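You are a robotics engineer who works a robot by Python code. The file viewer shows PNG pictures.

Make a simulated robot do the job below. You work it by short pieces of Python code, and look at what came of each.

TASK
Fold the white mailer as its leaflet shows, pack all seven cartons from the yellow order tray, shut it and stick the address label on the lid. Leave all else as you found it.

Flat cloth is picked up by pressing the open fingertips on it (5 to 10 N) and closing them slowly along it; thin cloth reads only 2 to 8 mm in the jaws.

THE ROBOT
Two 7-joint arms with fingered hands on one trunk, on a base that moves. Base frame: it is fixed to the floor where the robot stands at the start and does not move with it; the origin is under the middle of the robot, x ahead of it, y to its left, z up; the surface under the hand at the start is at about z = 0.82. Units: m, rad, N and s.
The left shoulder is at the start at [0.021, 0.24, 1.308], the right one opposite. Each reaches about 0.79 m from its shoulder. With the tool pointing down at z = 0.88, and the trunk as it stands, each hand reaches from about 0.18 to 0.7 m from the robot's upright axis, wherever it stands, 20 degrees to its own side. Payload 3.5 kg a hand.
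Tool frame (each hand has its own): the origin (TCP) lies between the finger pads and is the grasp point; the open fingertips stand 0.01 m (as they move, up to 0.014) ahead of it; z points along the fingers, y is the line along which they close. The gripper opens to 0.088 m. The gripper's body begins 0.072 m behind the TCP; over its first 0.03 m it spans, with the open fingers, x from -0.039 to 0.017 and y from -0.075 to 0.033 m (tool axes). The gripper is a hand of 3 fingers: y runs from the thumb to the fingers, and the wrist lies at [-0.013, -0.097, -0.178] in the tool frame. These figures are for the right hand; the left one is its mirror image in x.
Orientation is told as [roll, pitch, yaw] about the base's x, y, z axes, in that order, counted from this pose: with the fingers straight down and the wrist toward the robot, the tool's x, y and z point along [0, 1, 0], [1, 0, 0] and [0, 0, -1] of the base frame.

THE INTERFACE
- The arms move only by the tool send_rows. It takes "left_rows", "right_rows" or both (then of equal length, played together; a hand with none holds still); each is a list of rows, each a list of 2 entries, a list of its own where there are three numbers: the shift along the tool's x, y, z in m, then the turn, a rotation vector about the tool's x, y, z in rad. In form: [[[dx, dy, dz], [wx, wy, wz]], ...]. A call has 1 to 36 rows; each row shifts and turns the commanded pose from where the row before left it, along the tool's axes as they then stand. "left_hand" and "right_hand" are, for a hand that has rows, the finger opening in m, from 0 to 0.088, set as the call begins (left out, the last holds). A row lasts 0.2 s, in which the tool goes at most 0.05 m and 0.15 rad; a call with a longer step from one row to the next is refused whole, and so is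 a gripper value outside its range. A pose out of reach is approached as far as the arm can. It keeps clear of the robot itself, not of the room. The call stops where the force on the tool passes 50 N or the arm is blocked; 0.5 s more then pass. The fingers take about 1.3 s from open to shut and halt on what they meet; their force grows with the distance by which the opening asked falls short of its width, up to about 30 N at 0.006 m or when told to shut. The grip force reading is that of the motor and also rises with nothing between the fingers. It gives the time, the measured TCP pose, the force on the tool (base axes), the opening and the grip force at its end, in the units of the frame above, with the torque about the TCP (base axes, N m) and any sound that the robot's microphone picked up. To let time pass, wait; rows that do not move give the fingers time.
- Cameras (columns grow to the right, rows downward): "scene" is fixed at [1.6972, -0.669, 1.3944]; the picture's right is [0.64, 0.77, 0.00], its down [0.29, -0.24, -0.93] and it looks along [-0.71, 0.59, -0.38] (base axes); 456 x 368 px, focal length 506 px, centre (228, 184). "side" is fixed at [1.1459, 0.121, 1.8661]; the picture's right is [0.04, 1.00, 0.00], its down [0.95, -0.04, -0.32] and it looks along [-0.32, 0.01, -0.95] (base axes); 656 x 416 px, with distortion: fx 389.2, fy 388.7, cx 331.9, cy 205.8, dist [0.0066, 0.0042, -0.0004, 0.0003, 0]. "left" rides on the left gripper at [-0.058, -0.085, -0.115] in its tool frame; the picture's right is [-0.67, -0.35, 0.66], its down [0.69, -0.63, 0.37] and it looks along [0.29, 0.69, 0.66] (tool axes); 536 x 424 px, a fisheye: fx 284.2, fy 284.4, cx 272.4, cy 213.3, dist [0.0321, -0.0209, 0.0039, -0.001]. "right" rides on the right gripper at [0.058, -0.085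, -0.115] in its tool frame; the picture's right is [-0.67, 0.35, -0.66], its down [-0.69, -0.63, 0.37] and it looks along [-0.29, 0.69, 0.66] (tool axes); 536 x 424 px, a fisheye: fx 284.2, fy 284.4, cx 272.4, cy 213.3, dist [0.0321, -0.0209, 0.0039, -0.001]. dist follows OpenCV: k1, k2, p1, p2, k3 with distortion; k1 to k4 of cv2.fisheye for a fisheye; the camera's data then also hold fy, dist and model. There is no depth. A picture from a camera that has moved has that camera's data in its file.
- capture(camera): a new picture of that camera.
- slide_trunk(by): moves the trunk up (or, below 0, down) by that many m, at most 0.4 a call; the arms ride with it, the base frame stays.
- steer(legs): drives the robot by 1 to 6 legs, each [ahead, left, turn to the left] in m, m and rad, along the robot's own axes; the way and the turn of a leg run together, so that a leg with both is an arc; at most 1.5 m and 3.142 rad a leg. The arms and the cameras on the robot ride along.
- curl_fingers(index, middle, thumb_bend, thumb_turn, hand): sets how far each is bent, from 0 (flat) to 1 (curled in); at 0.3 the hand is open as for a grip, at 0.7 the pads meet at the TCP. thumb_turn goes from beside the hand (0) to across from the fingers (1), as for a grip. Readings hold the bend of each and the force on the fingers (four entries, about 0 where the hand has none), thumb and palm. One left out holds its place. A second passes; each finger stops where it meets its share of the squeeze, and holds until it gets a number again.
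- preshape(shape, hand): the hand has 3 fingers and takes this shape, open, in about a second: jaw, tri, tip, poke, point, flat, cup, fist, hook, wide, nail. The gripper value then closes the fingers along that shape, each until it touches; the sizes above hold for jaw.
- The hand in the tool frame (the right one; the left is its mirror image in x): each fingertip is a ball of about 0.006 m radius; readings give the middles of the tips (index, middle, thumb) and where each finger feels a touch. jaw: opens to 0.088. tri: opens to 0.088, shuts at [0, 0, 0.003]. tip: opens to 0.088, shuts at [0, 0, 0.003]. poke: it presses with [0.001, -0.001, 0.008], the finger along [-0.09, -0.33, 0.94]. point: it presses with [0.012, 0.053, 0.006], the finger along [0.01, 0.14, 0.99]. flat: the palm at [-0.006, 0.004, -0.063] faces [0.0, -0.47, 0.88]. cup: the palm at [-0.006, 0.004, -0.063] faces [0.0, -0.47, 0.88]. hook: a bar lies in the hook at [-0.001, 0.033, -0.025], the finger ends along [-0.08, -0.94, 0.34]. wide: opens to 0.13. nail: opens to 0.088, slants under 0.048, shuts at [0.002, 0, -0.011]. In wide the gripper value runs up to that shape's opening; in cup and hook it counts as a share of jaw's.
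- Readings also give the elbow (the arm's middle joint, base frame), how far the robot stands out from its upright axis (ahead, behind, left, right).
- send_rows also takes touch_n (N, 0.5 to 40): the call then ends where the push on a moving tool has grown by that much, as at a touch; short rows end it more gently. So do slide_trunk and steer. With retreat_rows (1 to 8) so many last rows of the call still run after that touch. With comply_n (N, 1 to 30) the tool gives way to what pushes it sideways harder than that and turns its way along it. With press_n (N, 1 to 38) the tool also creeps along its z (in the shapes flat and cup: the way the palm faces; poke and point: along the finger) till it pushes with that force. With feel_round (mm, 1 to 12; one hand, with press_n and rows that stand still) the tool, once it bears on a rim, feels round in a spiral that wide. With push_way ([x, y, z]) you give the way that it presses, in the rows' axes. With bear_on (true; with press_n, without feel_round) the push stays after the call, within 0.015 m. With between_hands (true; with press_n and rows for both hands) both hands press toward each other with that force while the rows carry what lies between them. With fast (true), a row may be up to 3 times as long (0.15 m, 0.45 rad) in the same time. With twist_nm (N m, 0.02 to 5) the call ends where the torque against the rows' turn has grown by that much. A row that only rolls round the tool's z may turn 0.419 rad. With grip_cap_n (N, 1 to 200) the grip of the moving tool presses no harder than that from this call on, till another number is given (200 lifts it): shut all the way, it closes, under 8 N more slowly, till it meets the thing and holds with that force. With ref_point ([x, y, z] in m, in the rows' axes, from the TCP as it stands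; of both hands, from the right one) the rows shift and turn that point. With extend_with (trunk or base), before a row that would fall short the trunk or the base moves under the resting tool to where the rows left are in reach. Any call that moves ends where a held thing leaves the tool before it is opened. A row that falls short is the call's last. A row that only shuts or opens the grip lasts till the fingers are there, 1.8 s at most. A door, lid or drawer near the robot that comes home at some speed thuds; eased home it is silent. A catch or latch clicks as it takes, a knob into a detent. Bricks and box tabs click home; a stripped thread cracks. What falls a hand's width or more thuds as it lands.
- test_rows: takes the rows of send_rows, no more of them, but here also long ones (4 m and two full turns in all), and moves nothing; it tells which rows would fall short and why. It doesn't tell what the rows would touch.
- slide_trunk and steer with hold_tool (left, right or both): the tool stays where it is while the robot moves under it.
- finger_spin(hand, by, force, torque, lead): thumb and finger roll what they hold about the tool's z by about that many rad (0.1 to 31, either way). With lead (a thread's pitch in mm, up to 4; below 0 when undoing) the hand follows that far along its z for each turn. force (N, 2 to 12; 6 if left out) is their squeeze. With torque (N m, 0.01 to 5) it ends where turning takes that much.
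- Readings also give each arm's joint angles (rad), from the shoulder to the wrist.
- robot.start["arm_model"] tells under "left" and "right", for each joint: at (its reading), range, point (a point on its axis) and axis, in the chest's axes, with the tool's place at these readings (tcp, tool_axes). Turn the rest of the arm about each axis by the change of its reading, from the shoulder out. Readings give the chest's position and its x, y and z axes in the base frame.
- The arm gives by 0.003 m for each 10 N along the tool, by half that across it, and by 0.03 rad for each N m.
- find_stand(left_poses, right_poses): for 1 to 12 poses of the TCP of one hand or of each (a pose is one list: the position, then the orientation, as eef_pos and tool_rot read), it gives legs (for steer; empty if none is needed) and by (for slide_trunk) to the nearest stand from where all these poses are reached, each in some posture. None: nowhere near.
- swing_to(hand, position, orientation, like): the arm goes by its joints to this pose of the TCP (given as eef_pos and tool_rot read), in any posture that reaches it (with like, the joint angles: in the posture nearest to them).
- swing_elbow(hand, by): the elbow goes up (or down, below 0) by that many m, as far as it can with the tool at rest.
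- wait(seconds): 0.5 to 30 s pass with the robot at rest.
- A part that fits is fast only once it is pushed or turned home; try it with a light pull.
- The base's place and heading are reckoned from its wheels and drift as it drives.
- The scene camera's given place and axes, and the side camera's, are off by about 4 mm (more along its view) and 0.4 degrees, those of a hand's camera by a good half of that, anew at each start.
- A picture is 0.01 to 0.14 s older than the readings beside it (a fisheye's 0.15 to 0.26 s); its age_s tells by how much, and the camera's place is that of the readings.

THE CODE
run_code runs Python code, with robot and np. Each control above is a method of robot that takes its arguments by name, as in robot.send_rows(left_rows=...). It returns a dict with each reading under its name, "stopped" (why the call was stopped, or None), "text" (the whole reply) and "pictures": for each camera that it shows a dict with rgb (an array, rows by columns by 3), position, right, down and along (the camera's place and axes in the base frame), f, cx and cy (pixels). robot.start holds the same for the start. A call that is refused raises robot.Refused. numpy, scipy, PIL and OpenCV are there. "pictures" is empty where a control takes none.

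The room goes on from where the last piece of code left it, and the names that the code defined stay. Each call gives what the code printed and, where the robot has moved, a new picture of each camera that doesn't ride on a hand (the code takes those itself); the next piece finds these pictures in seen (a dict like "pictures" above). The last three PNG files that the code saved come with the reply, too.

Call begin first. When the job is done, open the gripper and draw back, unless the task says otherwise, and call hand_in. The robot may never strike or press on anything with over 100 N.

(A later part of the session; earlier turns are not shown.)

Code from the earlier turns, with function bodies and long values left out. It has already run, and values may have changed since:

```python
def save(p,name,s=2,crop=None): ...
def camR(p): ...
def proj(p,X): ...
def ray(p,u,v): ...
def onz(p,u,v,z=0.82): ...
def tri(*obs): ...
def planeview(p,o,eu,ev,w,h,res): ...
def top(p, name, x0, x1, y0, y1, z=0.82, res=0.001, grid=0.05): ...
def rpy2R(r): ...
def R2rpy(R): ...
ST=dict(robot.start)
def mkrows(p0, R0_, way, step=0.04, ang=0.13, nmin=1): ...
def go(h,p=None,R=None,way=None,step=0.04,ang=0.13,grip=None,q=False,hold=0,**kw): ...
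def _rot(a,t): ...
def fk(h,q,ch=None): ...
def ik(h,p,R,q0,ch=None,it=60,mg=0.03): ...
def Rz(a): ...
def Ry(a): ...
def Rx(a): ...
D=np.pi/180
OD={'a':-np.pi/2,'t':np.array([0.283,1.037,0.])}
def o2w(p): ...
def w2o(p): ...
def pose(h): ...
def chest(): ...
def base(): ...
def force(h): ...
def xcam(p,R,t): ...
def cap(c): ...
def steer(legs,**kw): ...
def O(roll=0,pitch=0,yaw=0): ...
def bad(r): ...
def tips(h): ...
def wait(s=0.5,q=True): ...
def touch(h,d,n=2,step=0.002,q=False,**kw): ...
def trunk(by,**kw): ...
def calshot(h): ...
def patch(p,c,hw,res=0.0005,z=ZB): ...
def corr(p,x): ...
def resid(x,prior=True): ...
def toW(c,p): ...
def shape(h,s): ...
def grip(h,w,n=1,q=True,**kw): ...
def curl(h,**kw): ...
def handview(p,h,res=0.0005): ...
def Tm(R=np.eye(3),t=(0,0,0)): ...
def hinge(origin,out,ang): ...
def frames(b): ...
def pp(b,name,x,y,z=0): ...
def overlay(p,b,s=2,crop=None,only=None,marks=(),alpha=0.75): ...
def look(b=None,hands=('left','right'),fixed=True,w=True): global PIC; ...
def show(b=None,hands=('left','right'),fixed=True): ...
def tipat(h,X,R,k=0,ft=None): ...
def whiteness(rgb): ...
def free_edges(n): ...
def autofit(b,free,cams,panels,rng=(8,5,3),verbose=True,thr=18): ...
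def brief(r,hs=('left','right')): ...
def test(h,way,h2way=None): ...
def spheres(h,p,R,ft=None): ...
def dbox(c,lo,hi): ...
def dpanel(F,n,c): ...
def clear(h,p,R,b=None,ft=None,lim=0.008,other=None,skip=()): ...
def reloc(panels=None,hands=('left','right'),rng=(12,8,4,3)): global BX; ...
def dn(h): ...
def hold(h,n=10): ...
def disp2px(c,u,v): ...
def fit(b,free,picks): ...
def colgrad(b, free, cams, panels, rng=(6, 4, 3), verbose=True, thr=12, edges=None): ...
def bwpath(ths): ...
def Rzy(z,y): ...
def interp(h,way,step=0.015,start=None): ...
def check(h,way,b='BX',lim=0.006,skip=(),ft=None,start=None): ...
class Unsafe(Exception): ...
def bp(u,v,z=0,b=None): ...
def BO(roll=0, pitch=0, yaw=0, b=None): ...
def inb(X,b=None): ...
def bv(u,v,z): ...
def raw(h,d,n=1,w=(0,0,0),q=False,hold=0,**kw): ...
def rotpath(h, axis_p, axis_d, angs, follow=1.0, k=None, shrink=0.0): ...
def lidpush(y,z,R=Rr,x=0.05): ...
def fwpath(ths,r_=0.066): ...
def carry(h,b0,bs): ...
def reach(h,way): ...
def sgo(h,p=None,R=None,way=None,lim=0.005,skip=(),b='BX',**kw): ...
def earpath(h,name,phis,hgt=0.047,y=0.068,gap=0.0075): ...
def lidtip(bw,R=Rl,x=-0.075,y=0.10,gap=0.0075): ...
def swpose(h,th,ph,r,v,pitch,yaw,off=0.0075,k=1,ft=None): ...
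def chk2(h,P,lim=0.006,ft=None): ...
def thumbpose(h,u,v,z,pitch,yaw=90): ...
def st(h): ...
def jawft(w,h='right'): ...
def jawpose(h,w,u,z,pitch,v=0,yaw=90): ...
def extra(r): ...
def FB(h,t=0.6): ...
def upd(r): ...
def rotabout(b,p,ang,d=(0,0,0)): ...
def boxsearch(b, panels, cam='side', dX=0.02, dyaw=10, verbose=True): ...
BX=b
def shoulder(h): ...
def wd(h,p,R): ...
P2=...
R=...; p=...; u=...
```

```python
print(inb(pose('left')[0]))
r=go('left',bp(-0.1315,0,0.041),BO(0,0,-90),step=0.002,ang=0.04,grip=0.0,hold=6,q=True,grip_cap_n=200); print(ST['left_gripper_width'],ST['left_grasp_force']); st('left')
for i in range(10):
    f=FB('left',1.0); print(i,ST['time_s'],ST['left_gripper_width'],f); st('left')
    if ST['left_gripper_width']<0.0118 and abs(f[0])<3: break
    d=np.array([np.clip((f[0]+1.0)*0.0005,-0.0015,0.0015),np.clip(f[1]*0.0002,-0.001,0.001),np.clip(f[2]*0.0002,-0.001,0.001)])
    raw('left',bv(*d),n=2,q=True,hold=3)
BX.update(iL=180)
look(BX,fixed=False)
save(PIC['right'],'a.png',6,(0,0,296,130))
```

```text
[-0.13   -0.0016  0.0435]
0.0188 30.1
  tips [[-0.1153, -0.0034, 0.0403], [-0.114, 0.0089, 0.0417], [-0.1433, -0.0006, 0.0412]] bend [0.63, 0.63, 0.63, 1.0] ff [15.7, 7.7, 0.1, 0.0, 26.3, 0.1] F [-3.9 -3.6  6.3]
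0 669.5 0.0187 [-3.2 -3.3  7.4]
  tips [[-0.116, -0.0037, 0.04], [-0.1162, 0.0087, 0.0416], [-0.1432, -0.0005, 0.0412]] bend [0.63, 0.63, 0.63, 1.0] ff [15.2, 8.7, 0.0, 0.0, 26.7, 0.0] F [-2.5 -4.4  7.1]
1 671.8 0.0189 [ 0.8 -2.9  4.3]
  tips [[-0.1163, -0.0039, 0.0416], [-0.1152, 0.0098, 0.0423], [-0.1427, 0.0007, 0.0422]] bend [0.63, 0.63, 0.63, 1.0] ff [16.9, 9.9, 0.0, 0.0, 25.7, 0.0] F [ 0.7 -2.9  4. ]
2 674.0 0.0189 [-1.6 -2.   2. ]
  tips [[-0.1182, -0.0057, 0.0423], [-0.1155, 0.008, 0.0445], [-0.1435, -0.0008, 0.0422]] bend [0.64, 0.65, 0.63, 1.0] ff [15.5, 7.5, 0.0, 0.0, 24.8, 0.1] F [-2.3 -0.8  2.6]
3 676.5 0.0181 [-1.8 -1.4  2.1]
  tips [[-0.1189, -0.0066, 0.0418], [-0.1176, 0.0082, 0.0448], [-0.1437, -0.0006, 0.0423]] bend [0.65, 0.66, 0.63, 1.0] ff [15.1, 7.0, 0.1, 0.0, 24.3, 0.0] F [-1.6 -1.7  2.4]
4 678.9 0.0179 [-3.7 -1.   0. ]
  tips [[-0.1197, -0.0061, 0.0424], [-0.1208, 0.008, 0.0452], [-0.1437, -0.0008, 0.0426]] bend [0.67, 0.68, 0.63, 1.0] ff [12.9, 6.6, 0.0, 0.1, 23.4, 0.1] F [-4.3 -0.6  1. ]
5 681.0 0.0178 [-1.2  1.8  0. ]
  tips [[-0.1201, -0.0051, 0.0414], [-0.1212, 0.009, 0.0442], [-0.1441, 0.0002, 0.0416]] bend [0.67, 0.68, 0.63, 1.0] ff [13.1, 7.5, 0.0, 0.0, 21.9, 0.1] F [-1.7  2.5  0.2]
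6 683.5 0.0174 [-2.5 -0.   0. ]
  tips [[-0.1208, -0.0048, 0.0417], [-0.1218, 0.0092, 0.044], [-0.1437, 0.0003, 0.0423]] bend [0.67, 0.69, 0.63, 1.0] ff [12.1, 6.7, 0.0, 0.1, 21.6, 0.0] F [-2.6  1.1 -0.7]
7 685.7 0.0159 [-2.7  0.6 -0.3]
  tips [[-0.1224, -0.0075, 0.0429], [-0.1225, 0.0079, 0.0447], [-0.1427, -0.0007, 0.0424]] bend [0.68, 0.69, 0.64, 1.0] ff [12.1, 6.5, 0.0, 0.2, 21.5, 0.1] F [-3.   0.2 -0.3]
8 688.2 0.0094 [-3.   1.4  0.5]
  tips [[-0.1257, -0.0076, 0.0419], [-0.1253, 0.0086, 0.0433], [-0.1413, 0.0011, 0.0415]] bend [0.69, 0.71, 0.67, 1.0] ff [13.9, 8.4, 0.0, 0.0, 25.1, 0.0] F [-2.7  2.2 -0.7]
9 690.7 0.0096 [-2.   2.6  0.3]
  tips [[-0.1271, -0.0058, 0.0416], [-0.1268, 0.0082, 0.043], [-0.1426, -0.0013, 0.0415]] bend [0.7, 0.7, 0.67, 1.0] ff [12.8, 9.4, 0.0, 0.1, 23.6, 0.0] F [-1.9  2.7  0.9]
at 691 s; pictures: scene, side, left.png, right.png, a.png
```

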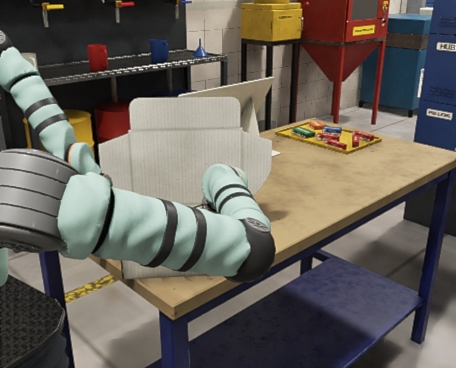

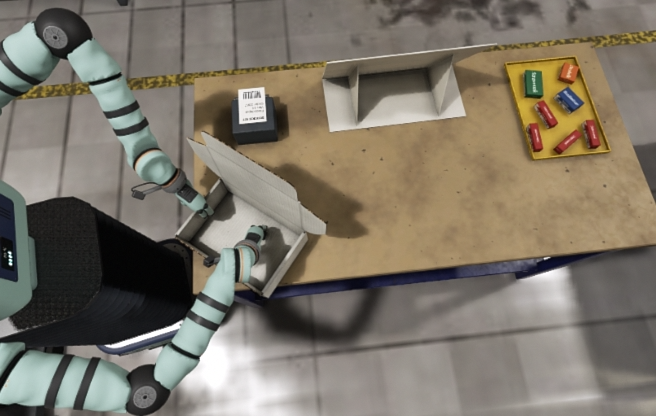

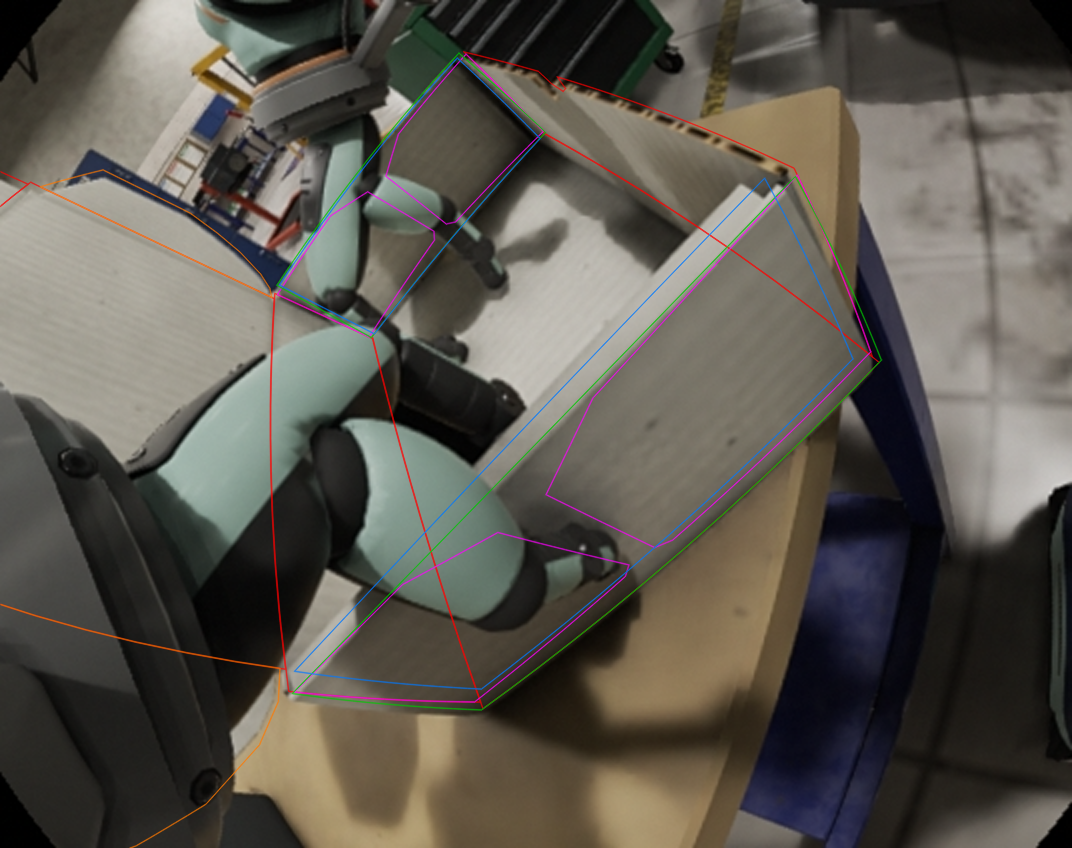

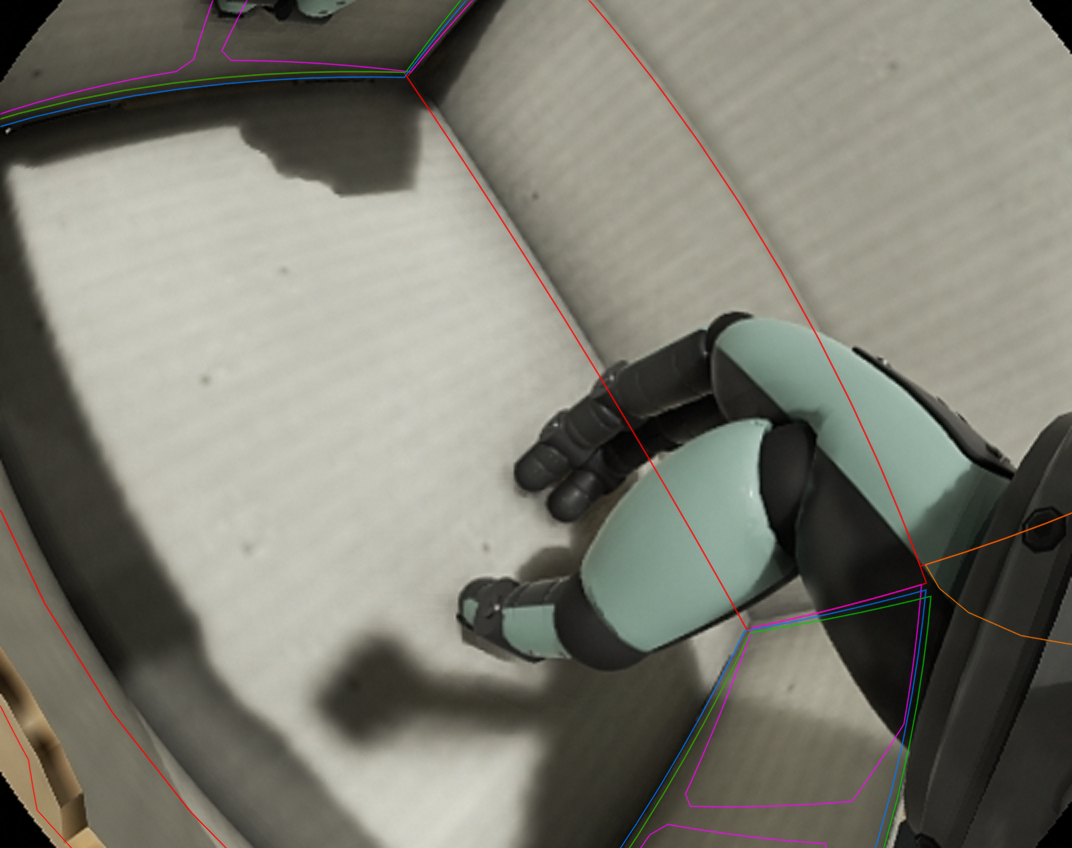

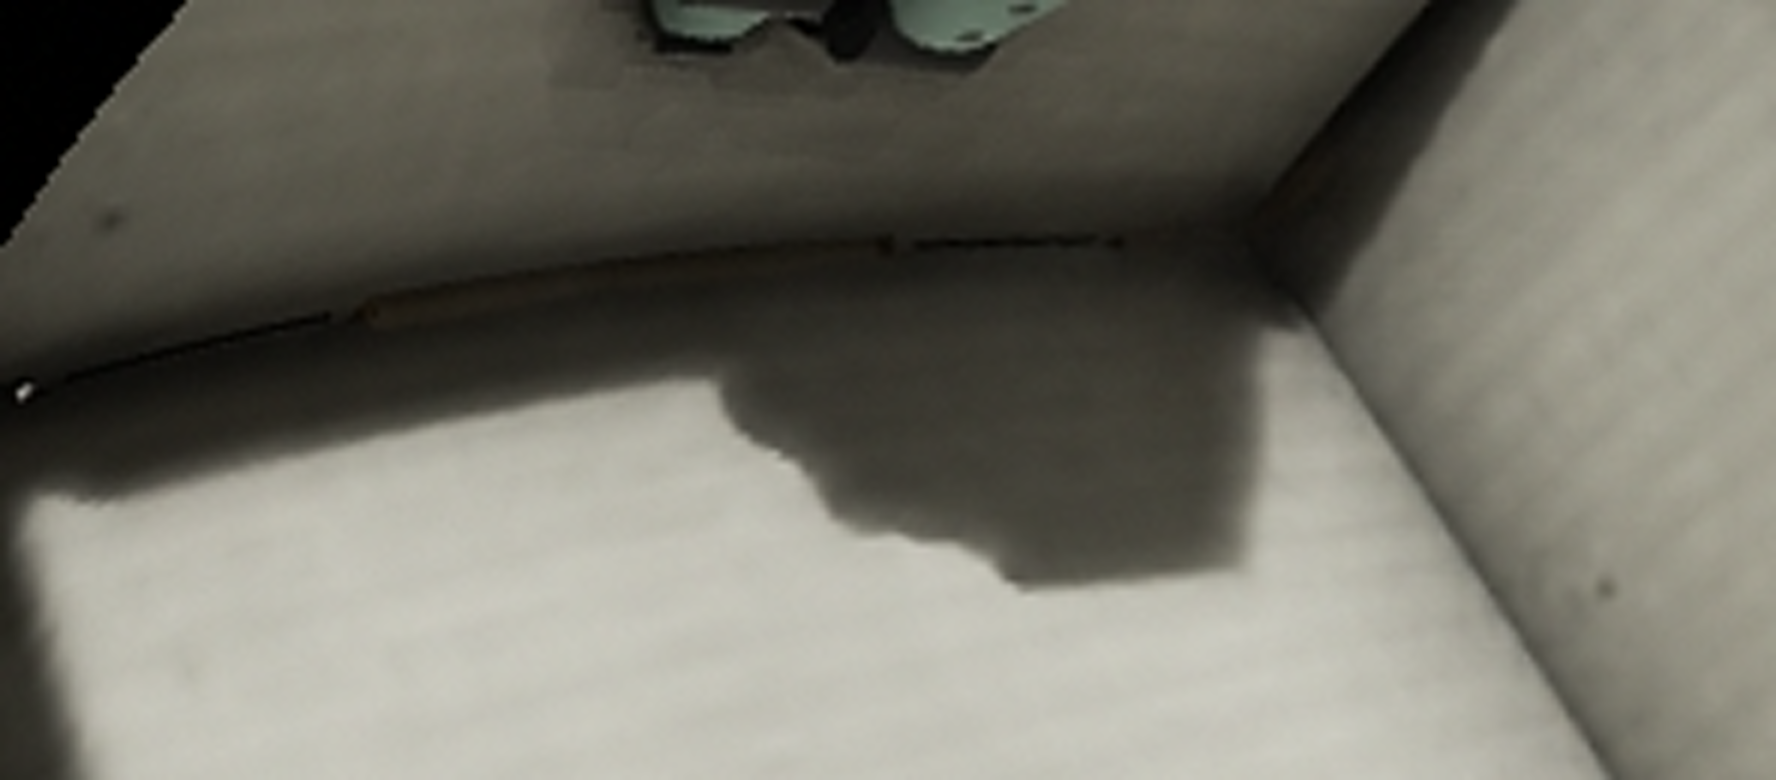

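```python
for i in range(4):
    raw('left',bv(-0.0012,0,0),n=1,q=True,hold=2); f=FB('left'); print(ST['time_s'],ST['left_gripper_width'],f)
    if f[0]>5: break
raw('left',bv(0.0025,0,0),n=2,q=True,hold=2); print(FB('left'))
for i in range(4):
    raw('left',[0,0,-0.001],n=1,q=True,hold=2); f=FB('left'); print(ST['time_s'],ST['left_gripper_width'],f)
    if f[2]>7: break
raw('left',[0,0,0.002],n=2,q=True,hold=1)
grip('left',0.022,n=5); wait(0.6); st('left')
grip('left',0.04,n=5); wait(3); st('left')
look(BX,fixed=False)
save(PIC['right'],'a.png',6,(0,0,296,130))
```

```text
692.8 0.0096 [ 1.5  2.3 -0. ]
694.1 0.01 [ 3.   1.1 -0.2]
695.4 0.0096 [4.9 2.3 0.2]
696.8 0.01 [ 7.9  0.4 -0.3]
[ 3.2 -0.4  0.1]
700.4 0.0102 [3.6 1.8 1.1]
701.7 0.0103 [2.8 2.5 4. ]
703.5 0.0101 [ 4.  -0.6  4. ]
705.2 0.01 [2.7 0.6 6.2]
  !! heard: click, click
  tips [[-0.1196, -0.0042, 0.0388], [-0.1186, 0.01, 0.04], [-0.1533, 0.0008, 0.0394]] bend [0.6, 0.61, 0.61, 1.0] ff [0.0, 0.0, 0.0, 0.1, 0.0, 0.1] F [ 0.5  0.3 -0.3]
  tips [[-0.1095, -0.0044, 0.0389], [-0.11, 0.0103, 0.0404], [-0.1623, 0.0008, 0.0401]] bend [0.52, 0.52, 0.53, 1.0] ff [0.0, 0.0, 0.0, 0.1, 0.0, 0.1] F [-0.1  0.3 -0.1]
at 715 s; pictures: scene, side, left.png, right.png, a.png
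```

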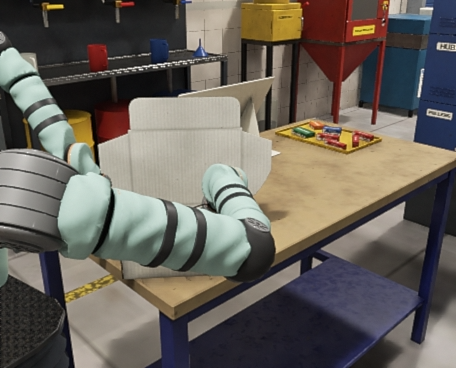

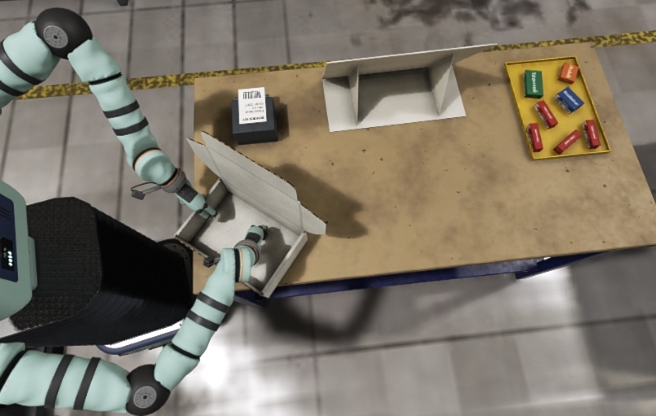

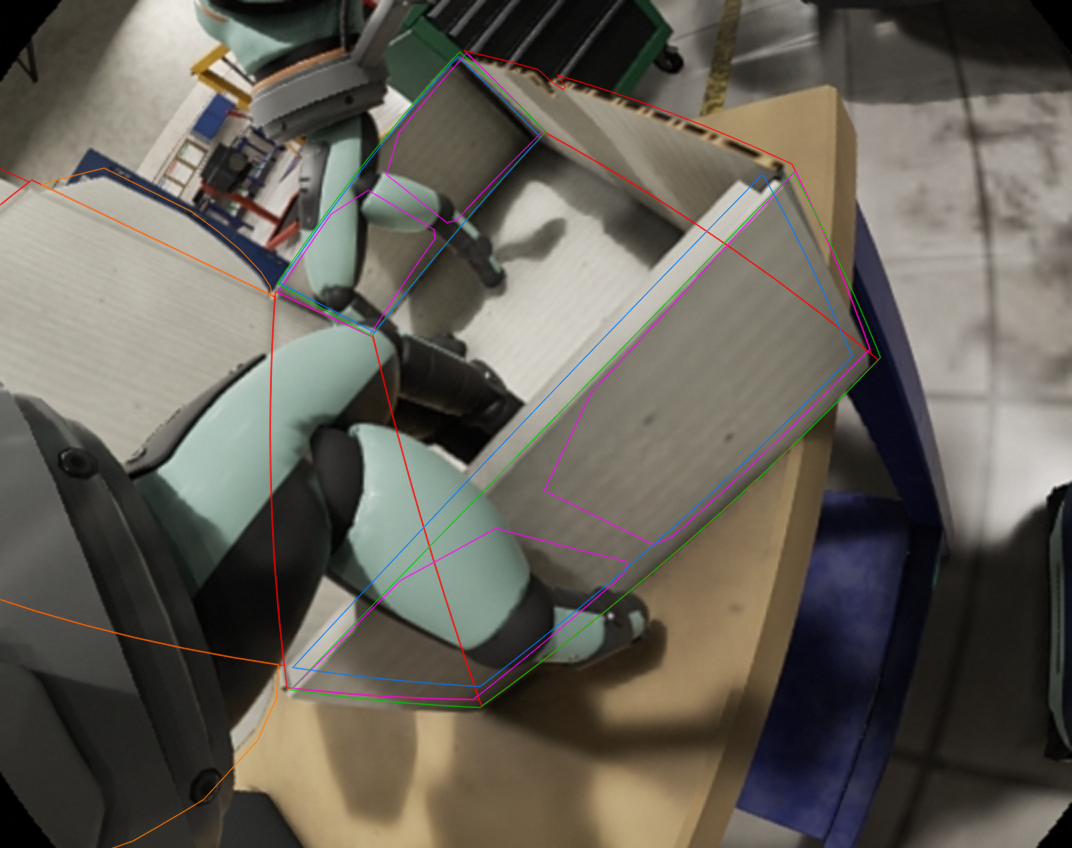

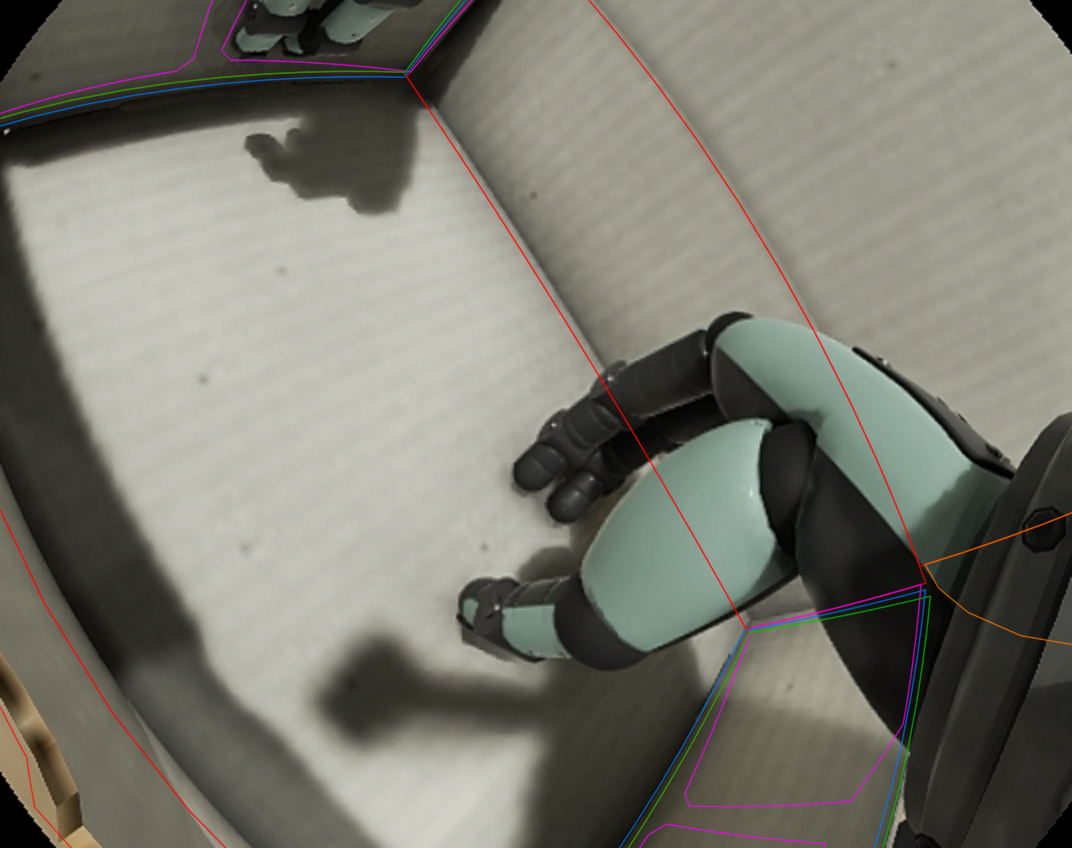

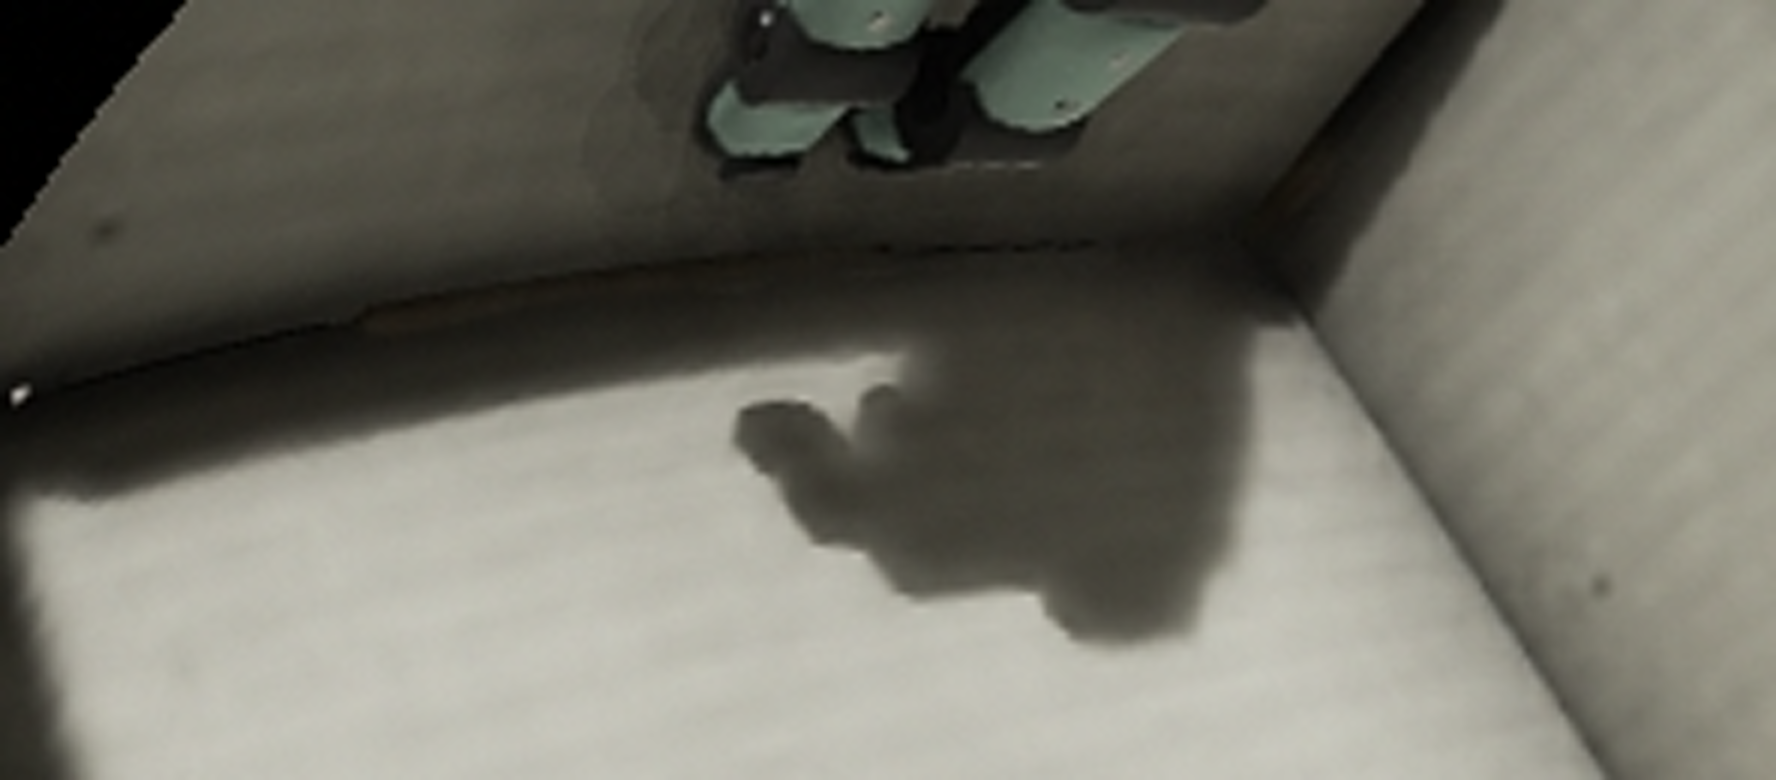

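```python
raw('right',[0,0,0.02],n=3,q=True)
p,R=pose('right')
sgo('right',way=[(p+[0,0,0.10],R),(np.array([0.15,-0.06,0.97]),O(0,-5,45)),(np.array([0.12,-0.2,0.97]),O(0,-10,25))])
b=base(); print(b)
def leg_to(X,Y,hd):
    b=base(); d=Rz(-b[2])@np.array([X-b[0],Y-b[1],0]); return [float(d[0]),float(d[1]),float((hd*D-b[2]+np.pi)%(2*np.pi)-np.pi)]
print(leg_to(-0.32,0.13,0))
p,R=pose('left'); sgo('left',way=[(p+[0,0,0.065],R)],lim=0.002)
look(BX)
save(PIC['left']['rgb'],'a.png',2)
```

```text
t=719.6 stop=None
 r p=[0.1196, -0.1994, 0.9714] rpy=[0.2, -10.0, 24.9] F=[0.3, 0.7, 0.7] w=0.0304 g=0.1 ff=[0.0, 0.0, 0.0, 0.0, 0.0, 0.1] q=[0.4, 2.08, -0.65, 2.21, 1.17, -0.29, 0.92] el=[-0.2, -0.39, 1.28]
[-0.3817  0.0959  0.2022]
[0.06729112648288166, 0.021014383090274587, -0.20219999999999994]
t=721.1 stop=None
 l p=[0.044, 0.2038, 0.9279] rpy=[0.1, 0.3, -39.1] F=[-0.3, 0.2, -0.1] w=0.0382 g=0.1 ff=[0.0, 0.1, 0.0, 0.0, 0.0, 0.0] q=[2.24, 0.74, -2.26, 2.08, 0.74, -0.35, 1.74] el=[-0.12, 0.44, 1.33]
at 722 s; pictures: scene, side, left.png, right.png, a.png
```

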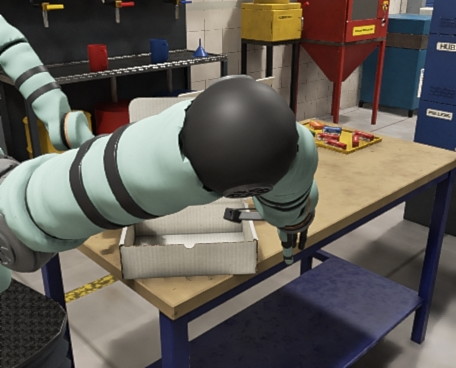

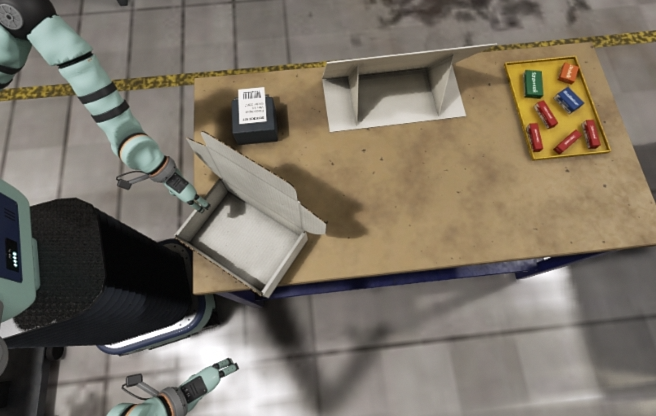

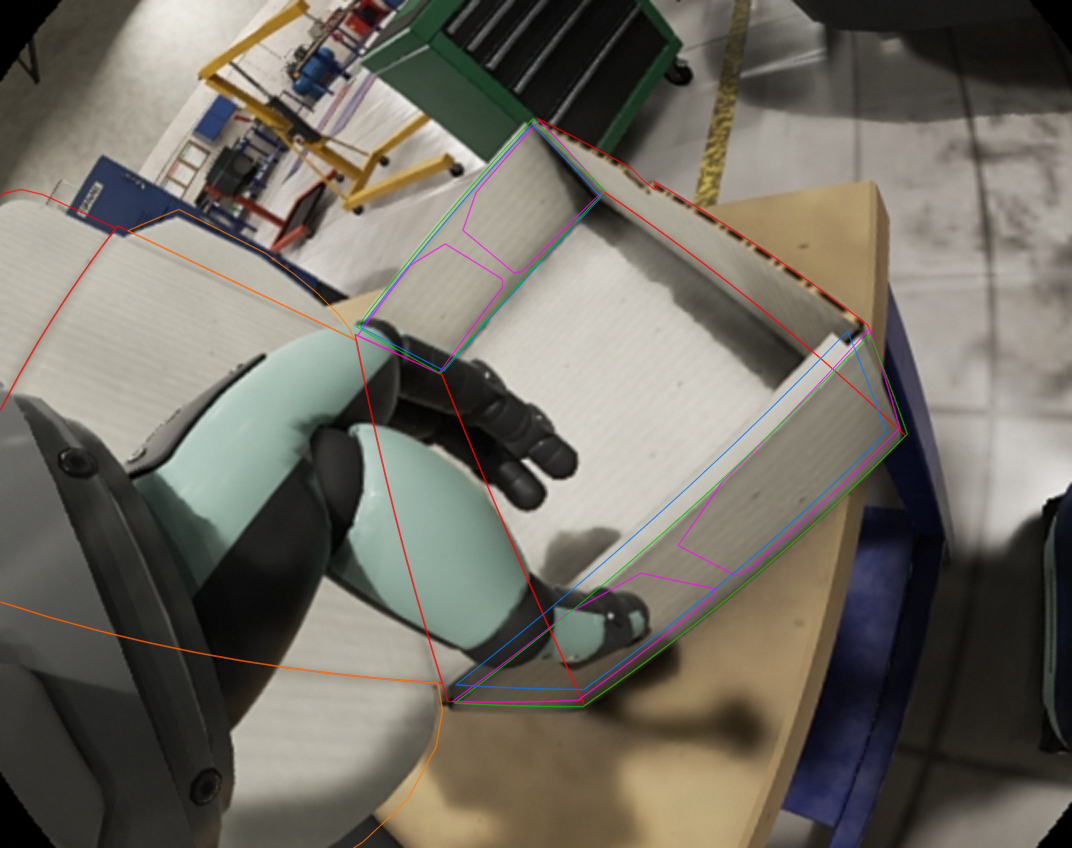

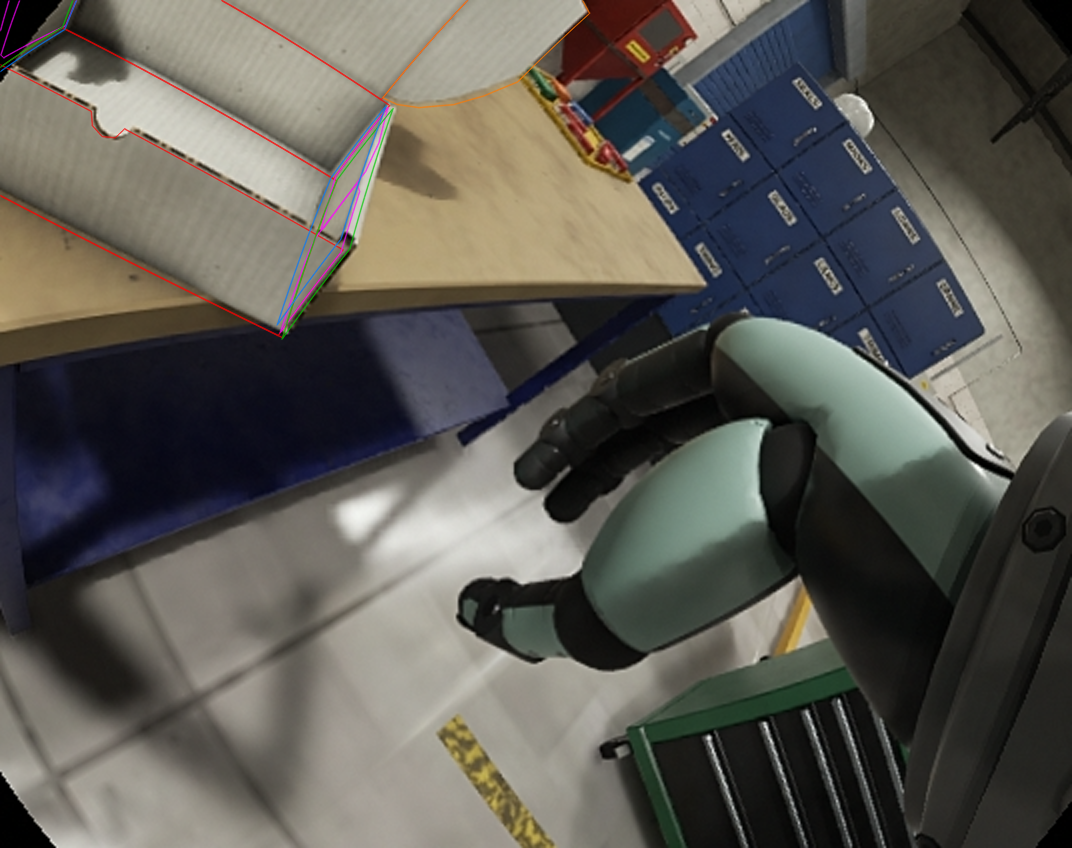

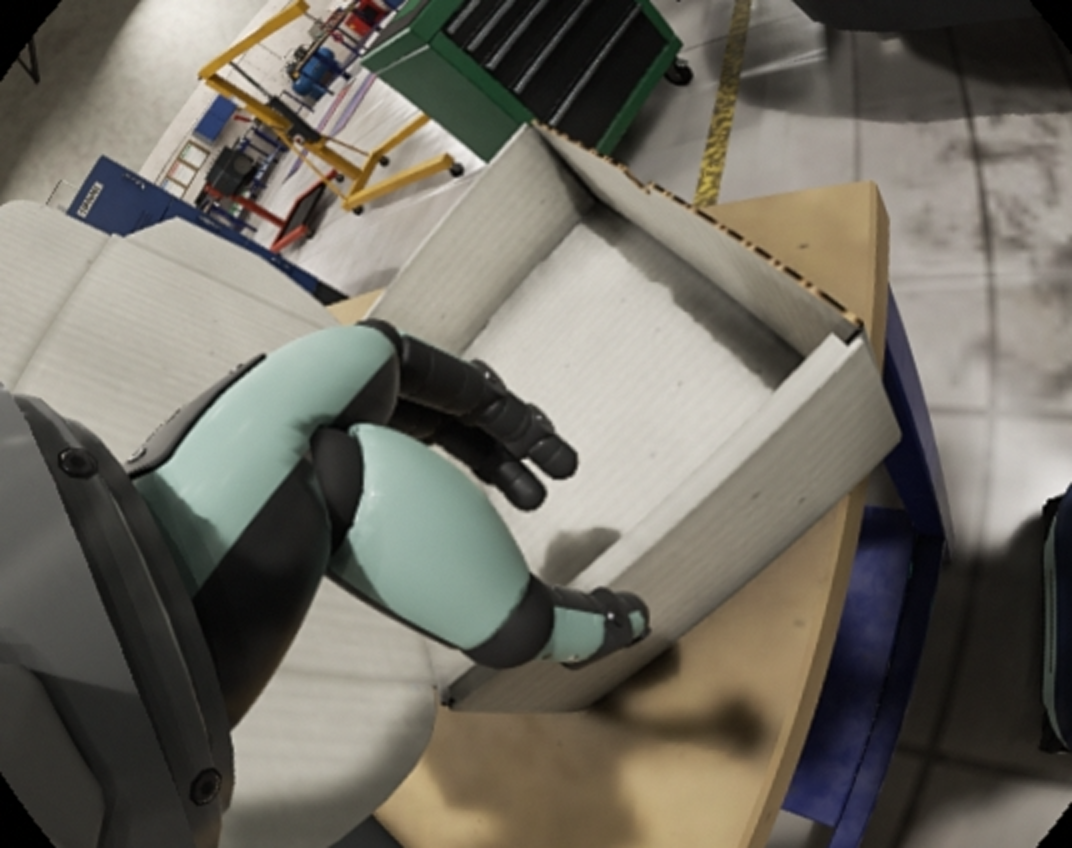

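```python
steer([leg_to(-0.325,0.12,0)],hold_tool='both')
BP=['fw','lid','tuck','wL','wR','sL','sR']
look(None)
a=colgrad(BX,['X','Y','yaw'],['side'],BP,rng=(3,2)); b=colgrad(BX,['X','Y','yaw'],['left','right'],BP,rng=(8,5,3))
def fixod(a,b,hands=('left','right')):
    da=(a['yaw']-b['yaw'])*D; t=np.array([a['X'],a['Y'],0])-Rz(da)@np.array([b['X'],b['Y'],0])
    OD['a']+=da; OD['t']=Rz(da)@OD['t']+t
    for h in hands:
        if h in PIC: PIC[h]=xcam(PIC[h],Rz(da),t)
    print('base',base())
fixod(a,b); BX=a
show(BX)
tgt=(bp(-0.135,0,0.046),BO(0,0,-90))
fin=dict(BX,X=0.175,Y=0.165,yaw=262)
print(reach('left',[tgt,(bp(-0.135,0,0.046,fin),BO(0,0,-90,fin))]))
```

```text
t=724.1 stop=None
 l p=[0.0435, 0.2043, 0.9289] rpy=[0.2, 0.3, -39.1] F=[-0.2, 0.2, -0.6] w=0.0382 g=0.0 ff=[0.1, 0.0, 0.0, 0.1, 0.1, 0.1] q=[2.18, 1.01, -2.25, 2.47, 0.7, -0.78, 2.0] el=[-0.02, 0.48, 1.32]
 r p=[0.1215, -0.198, 0.972] rpy=[0.2, -10.1, 24.9] F=[0.3, 0.3, 0.3] w=0.0304 g=0.0 ff=[0.0, 0.0, 0.1, 0.0, 0.0, 0.0] q=[0.47, 1.81, -0.51, 2.25, 1.38, -0.6, 0.72] el=[-0.22, -0.42, 1.21]
base [-0.3236  0.1081  0.0012] [0.494, 0.25, 0.437, 0.606]
{'X': 0.1501, 'Y': 0.1169, 'yaw': 321.1} n [148] med 0.38
{'X': 0.1505, 'Y': 0.122, 'yaw': 321.5} n [88, 61] med 0.51
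base [-0.3242  0.1062 -0.0054]
None
at 725 s; pictures: scene, side, fixed.png, left.png, right.png
```

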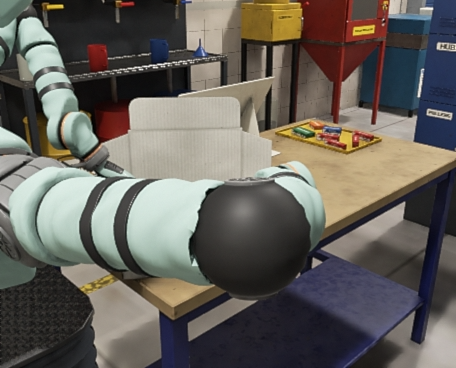

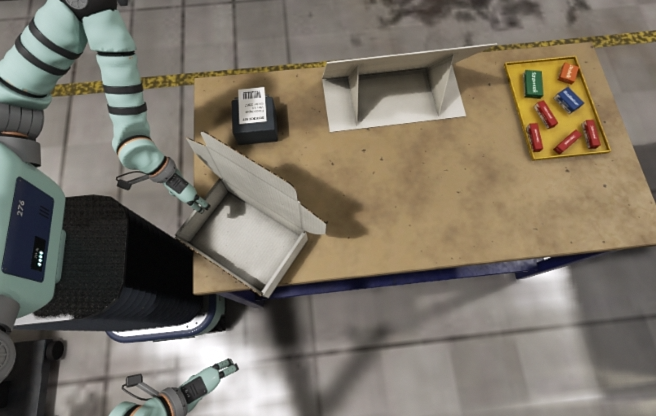

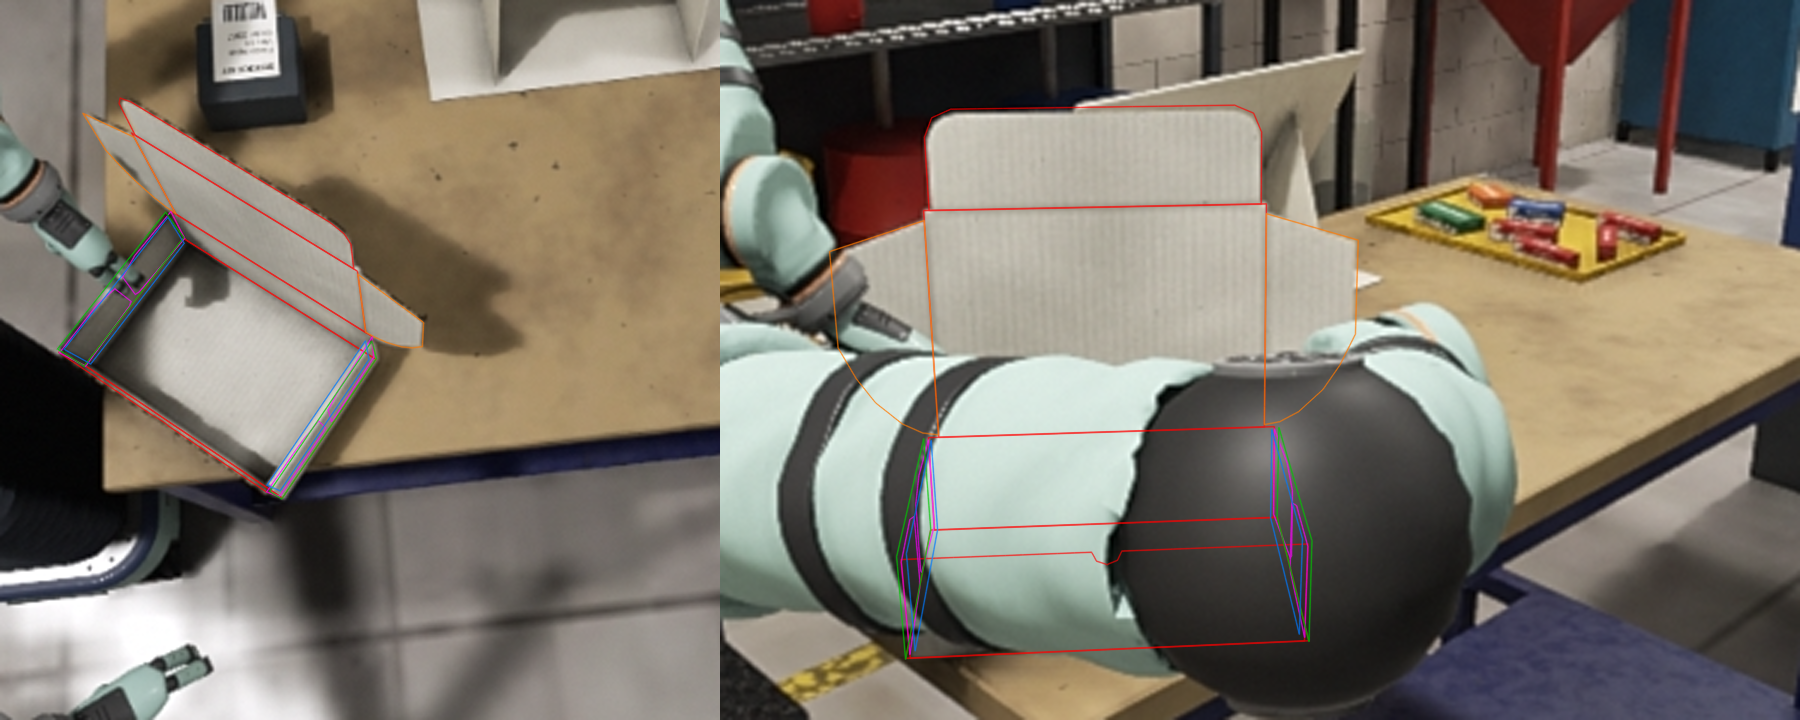

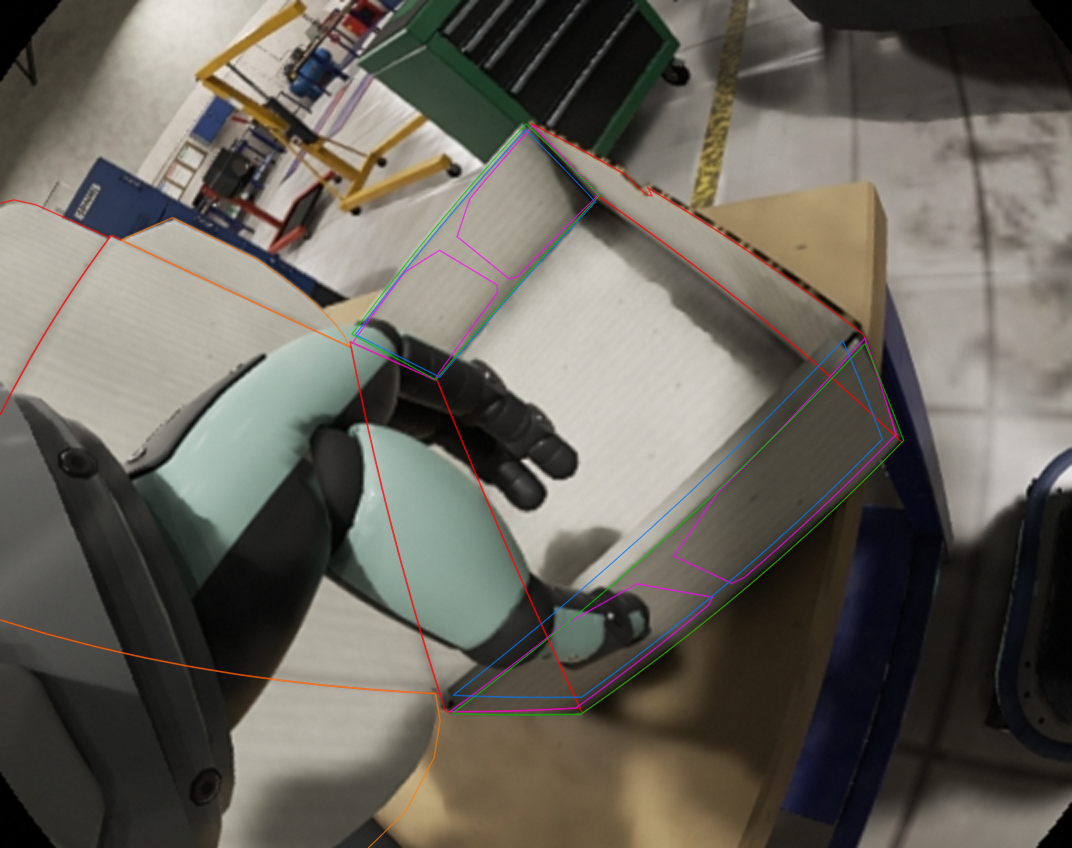

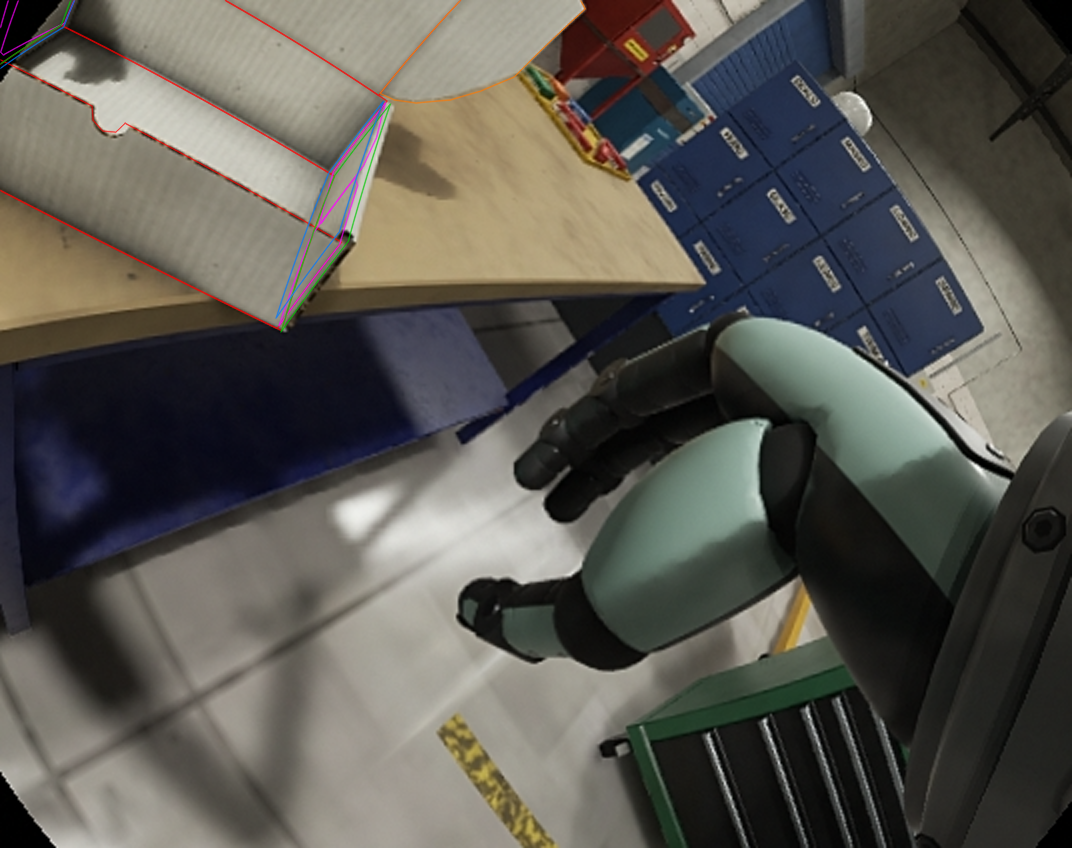

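```python
sgo('left',way=[tgt],lim=0.002,step=0.02)
grip('left',0.0,n=6,grip_cap_n=200,q=False)
b0=dict(BX)
bs=[(0.162,0.135,305),(0.17,0.15,290)]
W_=carry('left',b0,bs)
r=go('left',way=W_,step=0.008,ang=0.03,touch_n=6)
look(None,hands=('left',))
BX=boxsearch(dict(BX,X=0.17,Y=0.155,yaw=294),BP,dX=0.03,dyaw=12)
BX=colgrad(BX,['X','Y','yaw'],['side'],BP,rng=(3,2))
show(BX,hands=('left',))
```

```text
t=725.8 stop=None
 l p=[0.0445, 0.2006, 0.8671] rpy=[0.2, 0.1, -39.1] F=[-0.1, -0.2, 0.0] w=0.0382 g=0.0 ff=[0.0, 0.0, 0.1, 0.0, 0.0, 0.0] q=[1.94, 0.95, -2.21, 2.41, 0.53, -0.91, 2.09] el=[0.01, 0.47, 1.25]
t=728.7 stop=None
 l p=[0.0447, 0.2009, 0.8671] rpy=[0.0, 0.0, -39.3] F=[-0.6, 0.4, 0.5] w=0.0008 g=30.0 ff=[19.7, 10.6, 0.0, 0.1, 30.1, 0.0] q=[1.94, 0.95, -2.21, 2.41, 0.53, -0.9, 2.09] el=[0.01, 0.47, 1.25]
t=733.5 stop=None
 l p=[0.1236, 0.2778, 0.8677] rpy=[-0.2, -0.1, -70.2] F=[-1.1, -0.2, 1.6] w=0.0016 g=30.4 ff=[21.5, 9.4, 0.0, 0.0, 30.9, 0.0] q=[2.02, 1.08, -2.43, 1.96, 0.07, 0.17, 1.42] el=[-0.02, 0.51, 1.27]
search [1.584109e+02 1.760000e-01 1.640000e-01 2.955000e+02]
{'X': 0.1788, 'Y': 0.1589, 'yaw': 294.4} n [159] med 0.34
at 734 s; pictures: scene, side, fixed.png, left.png
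```

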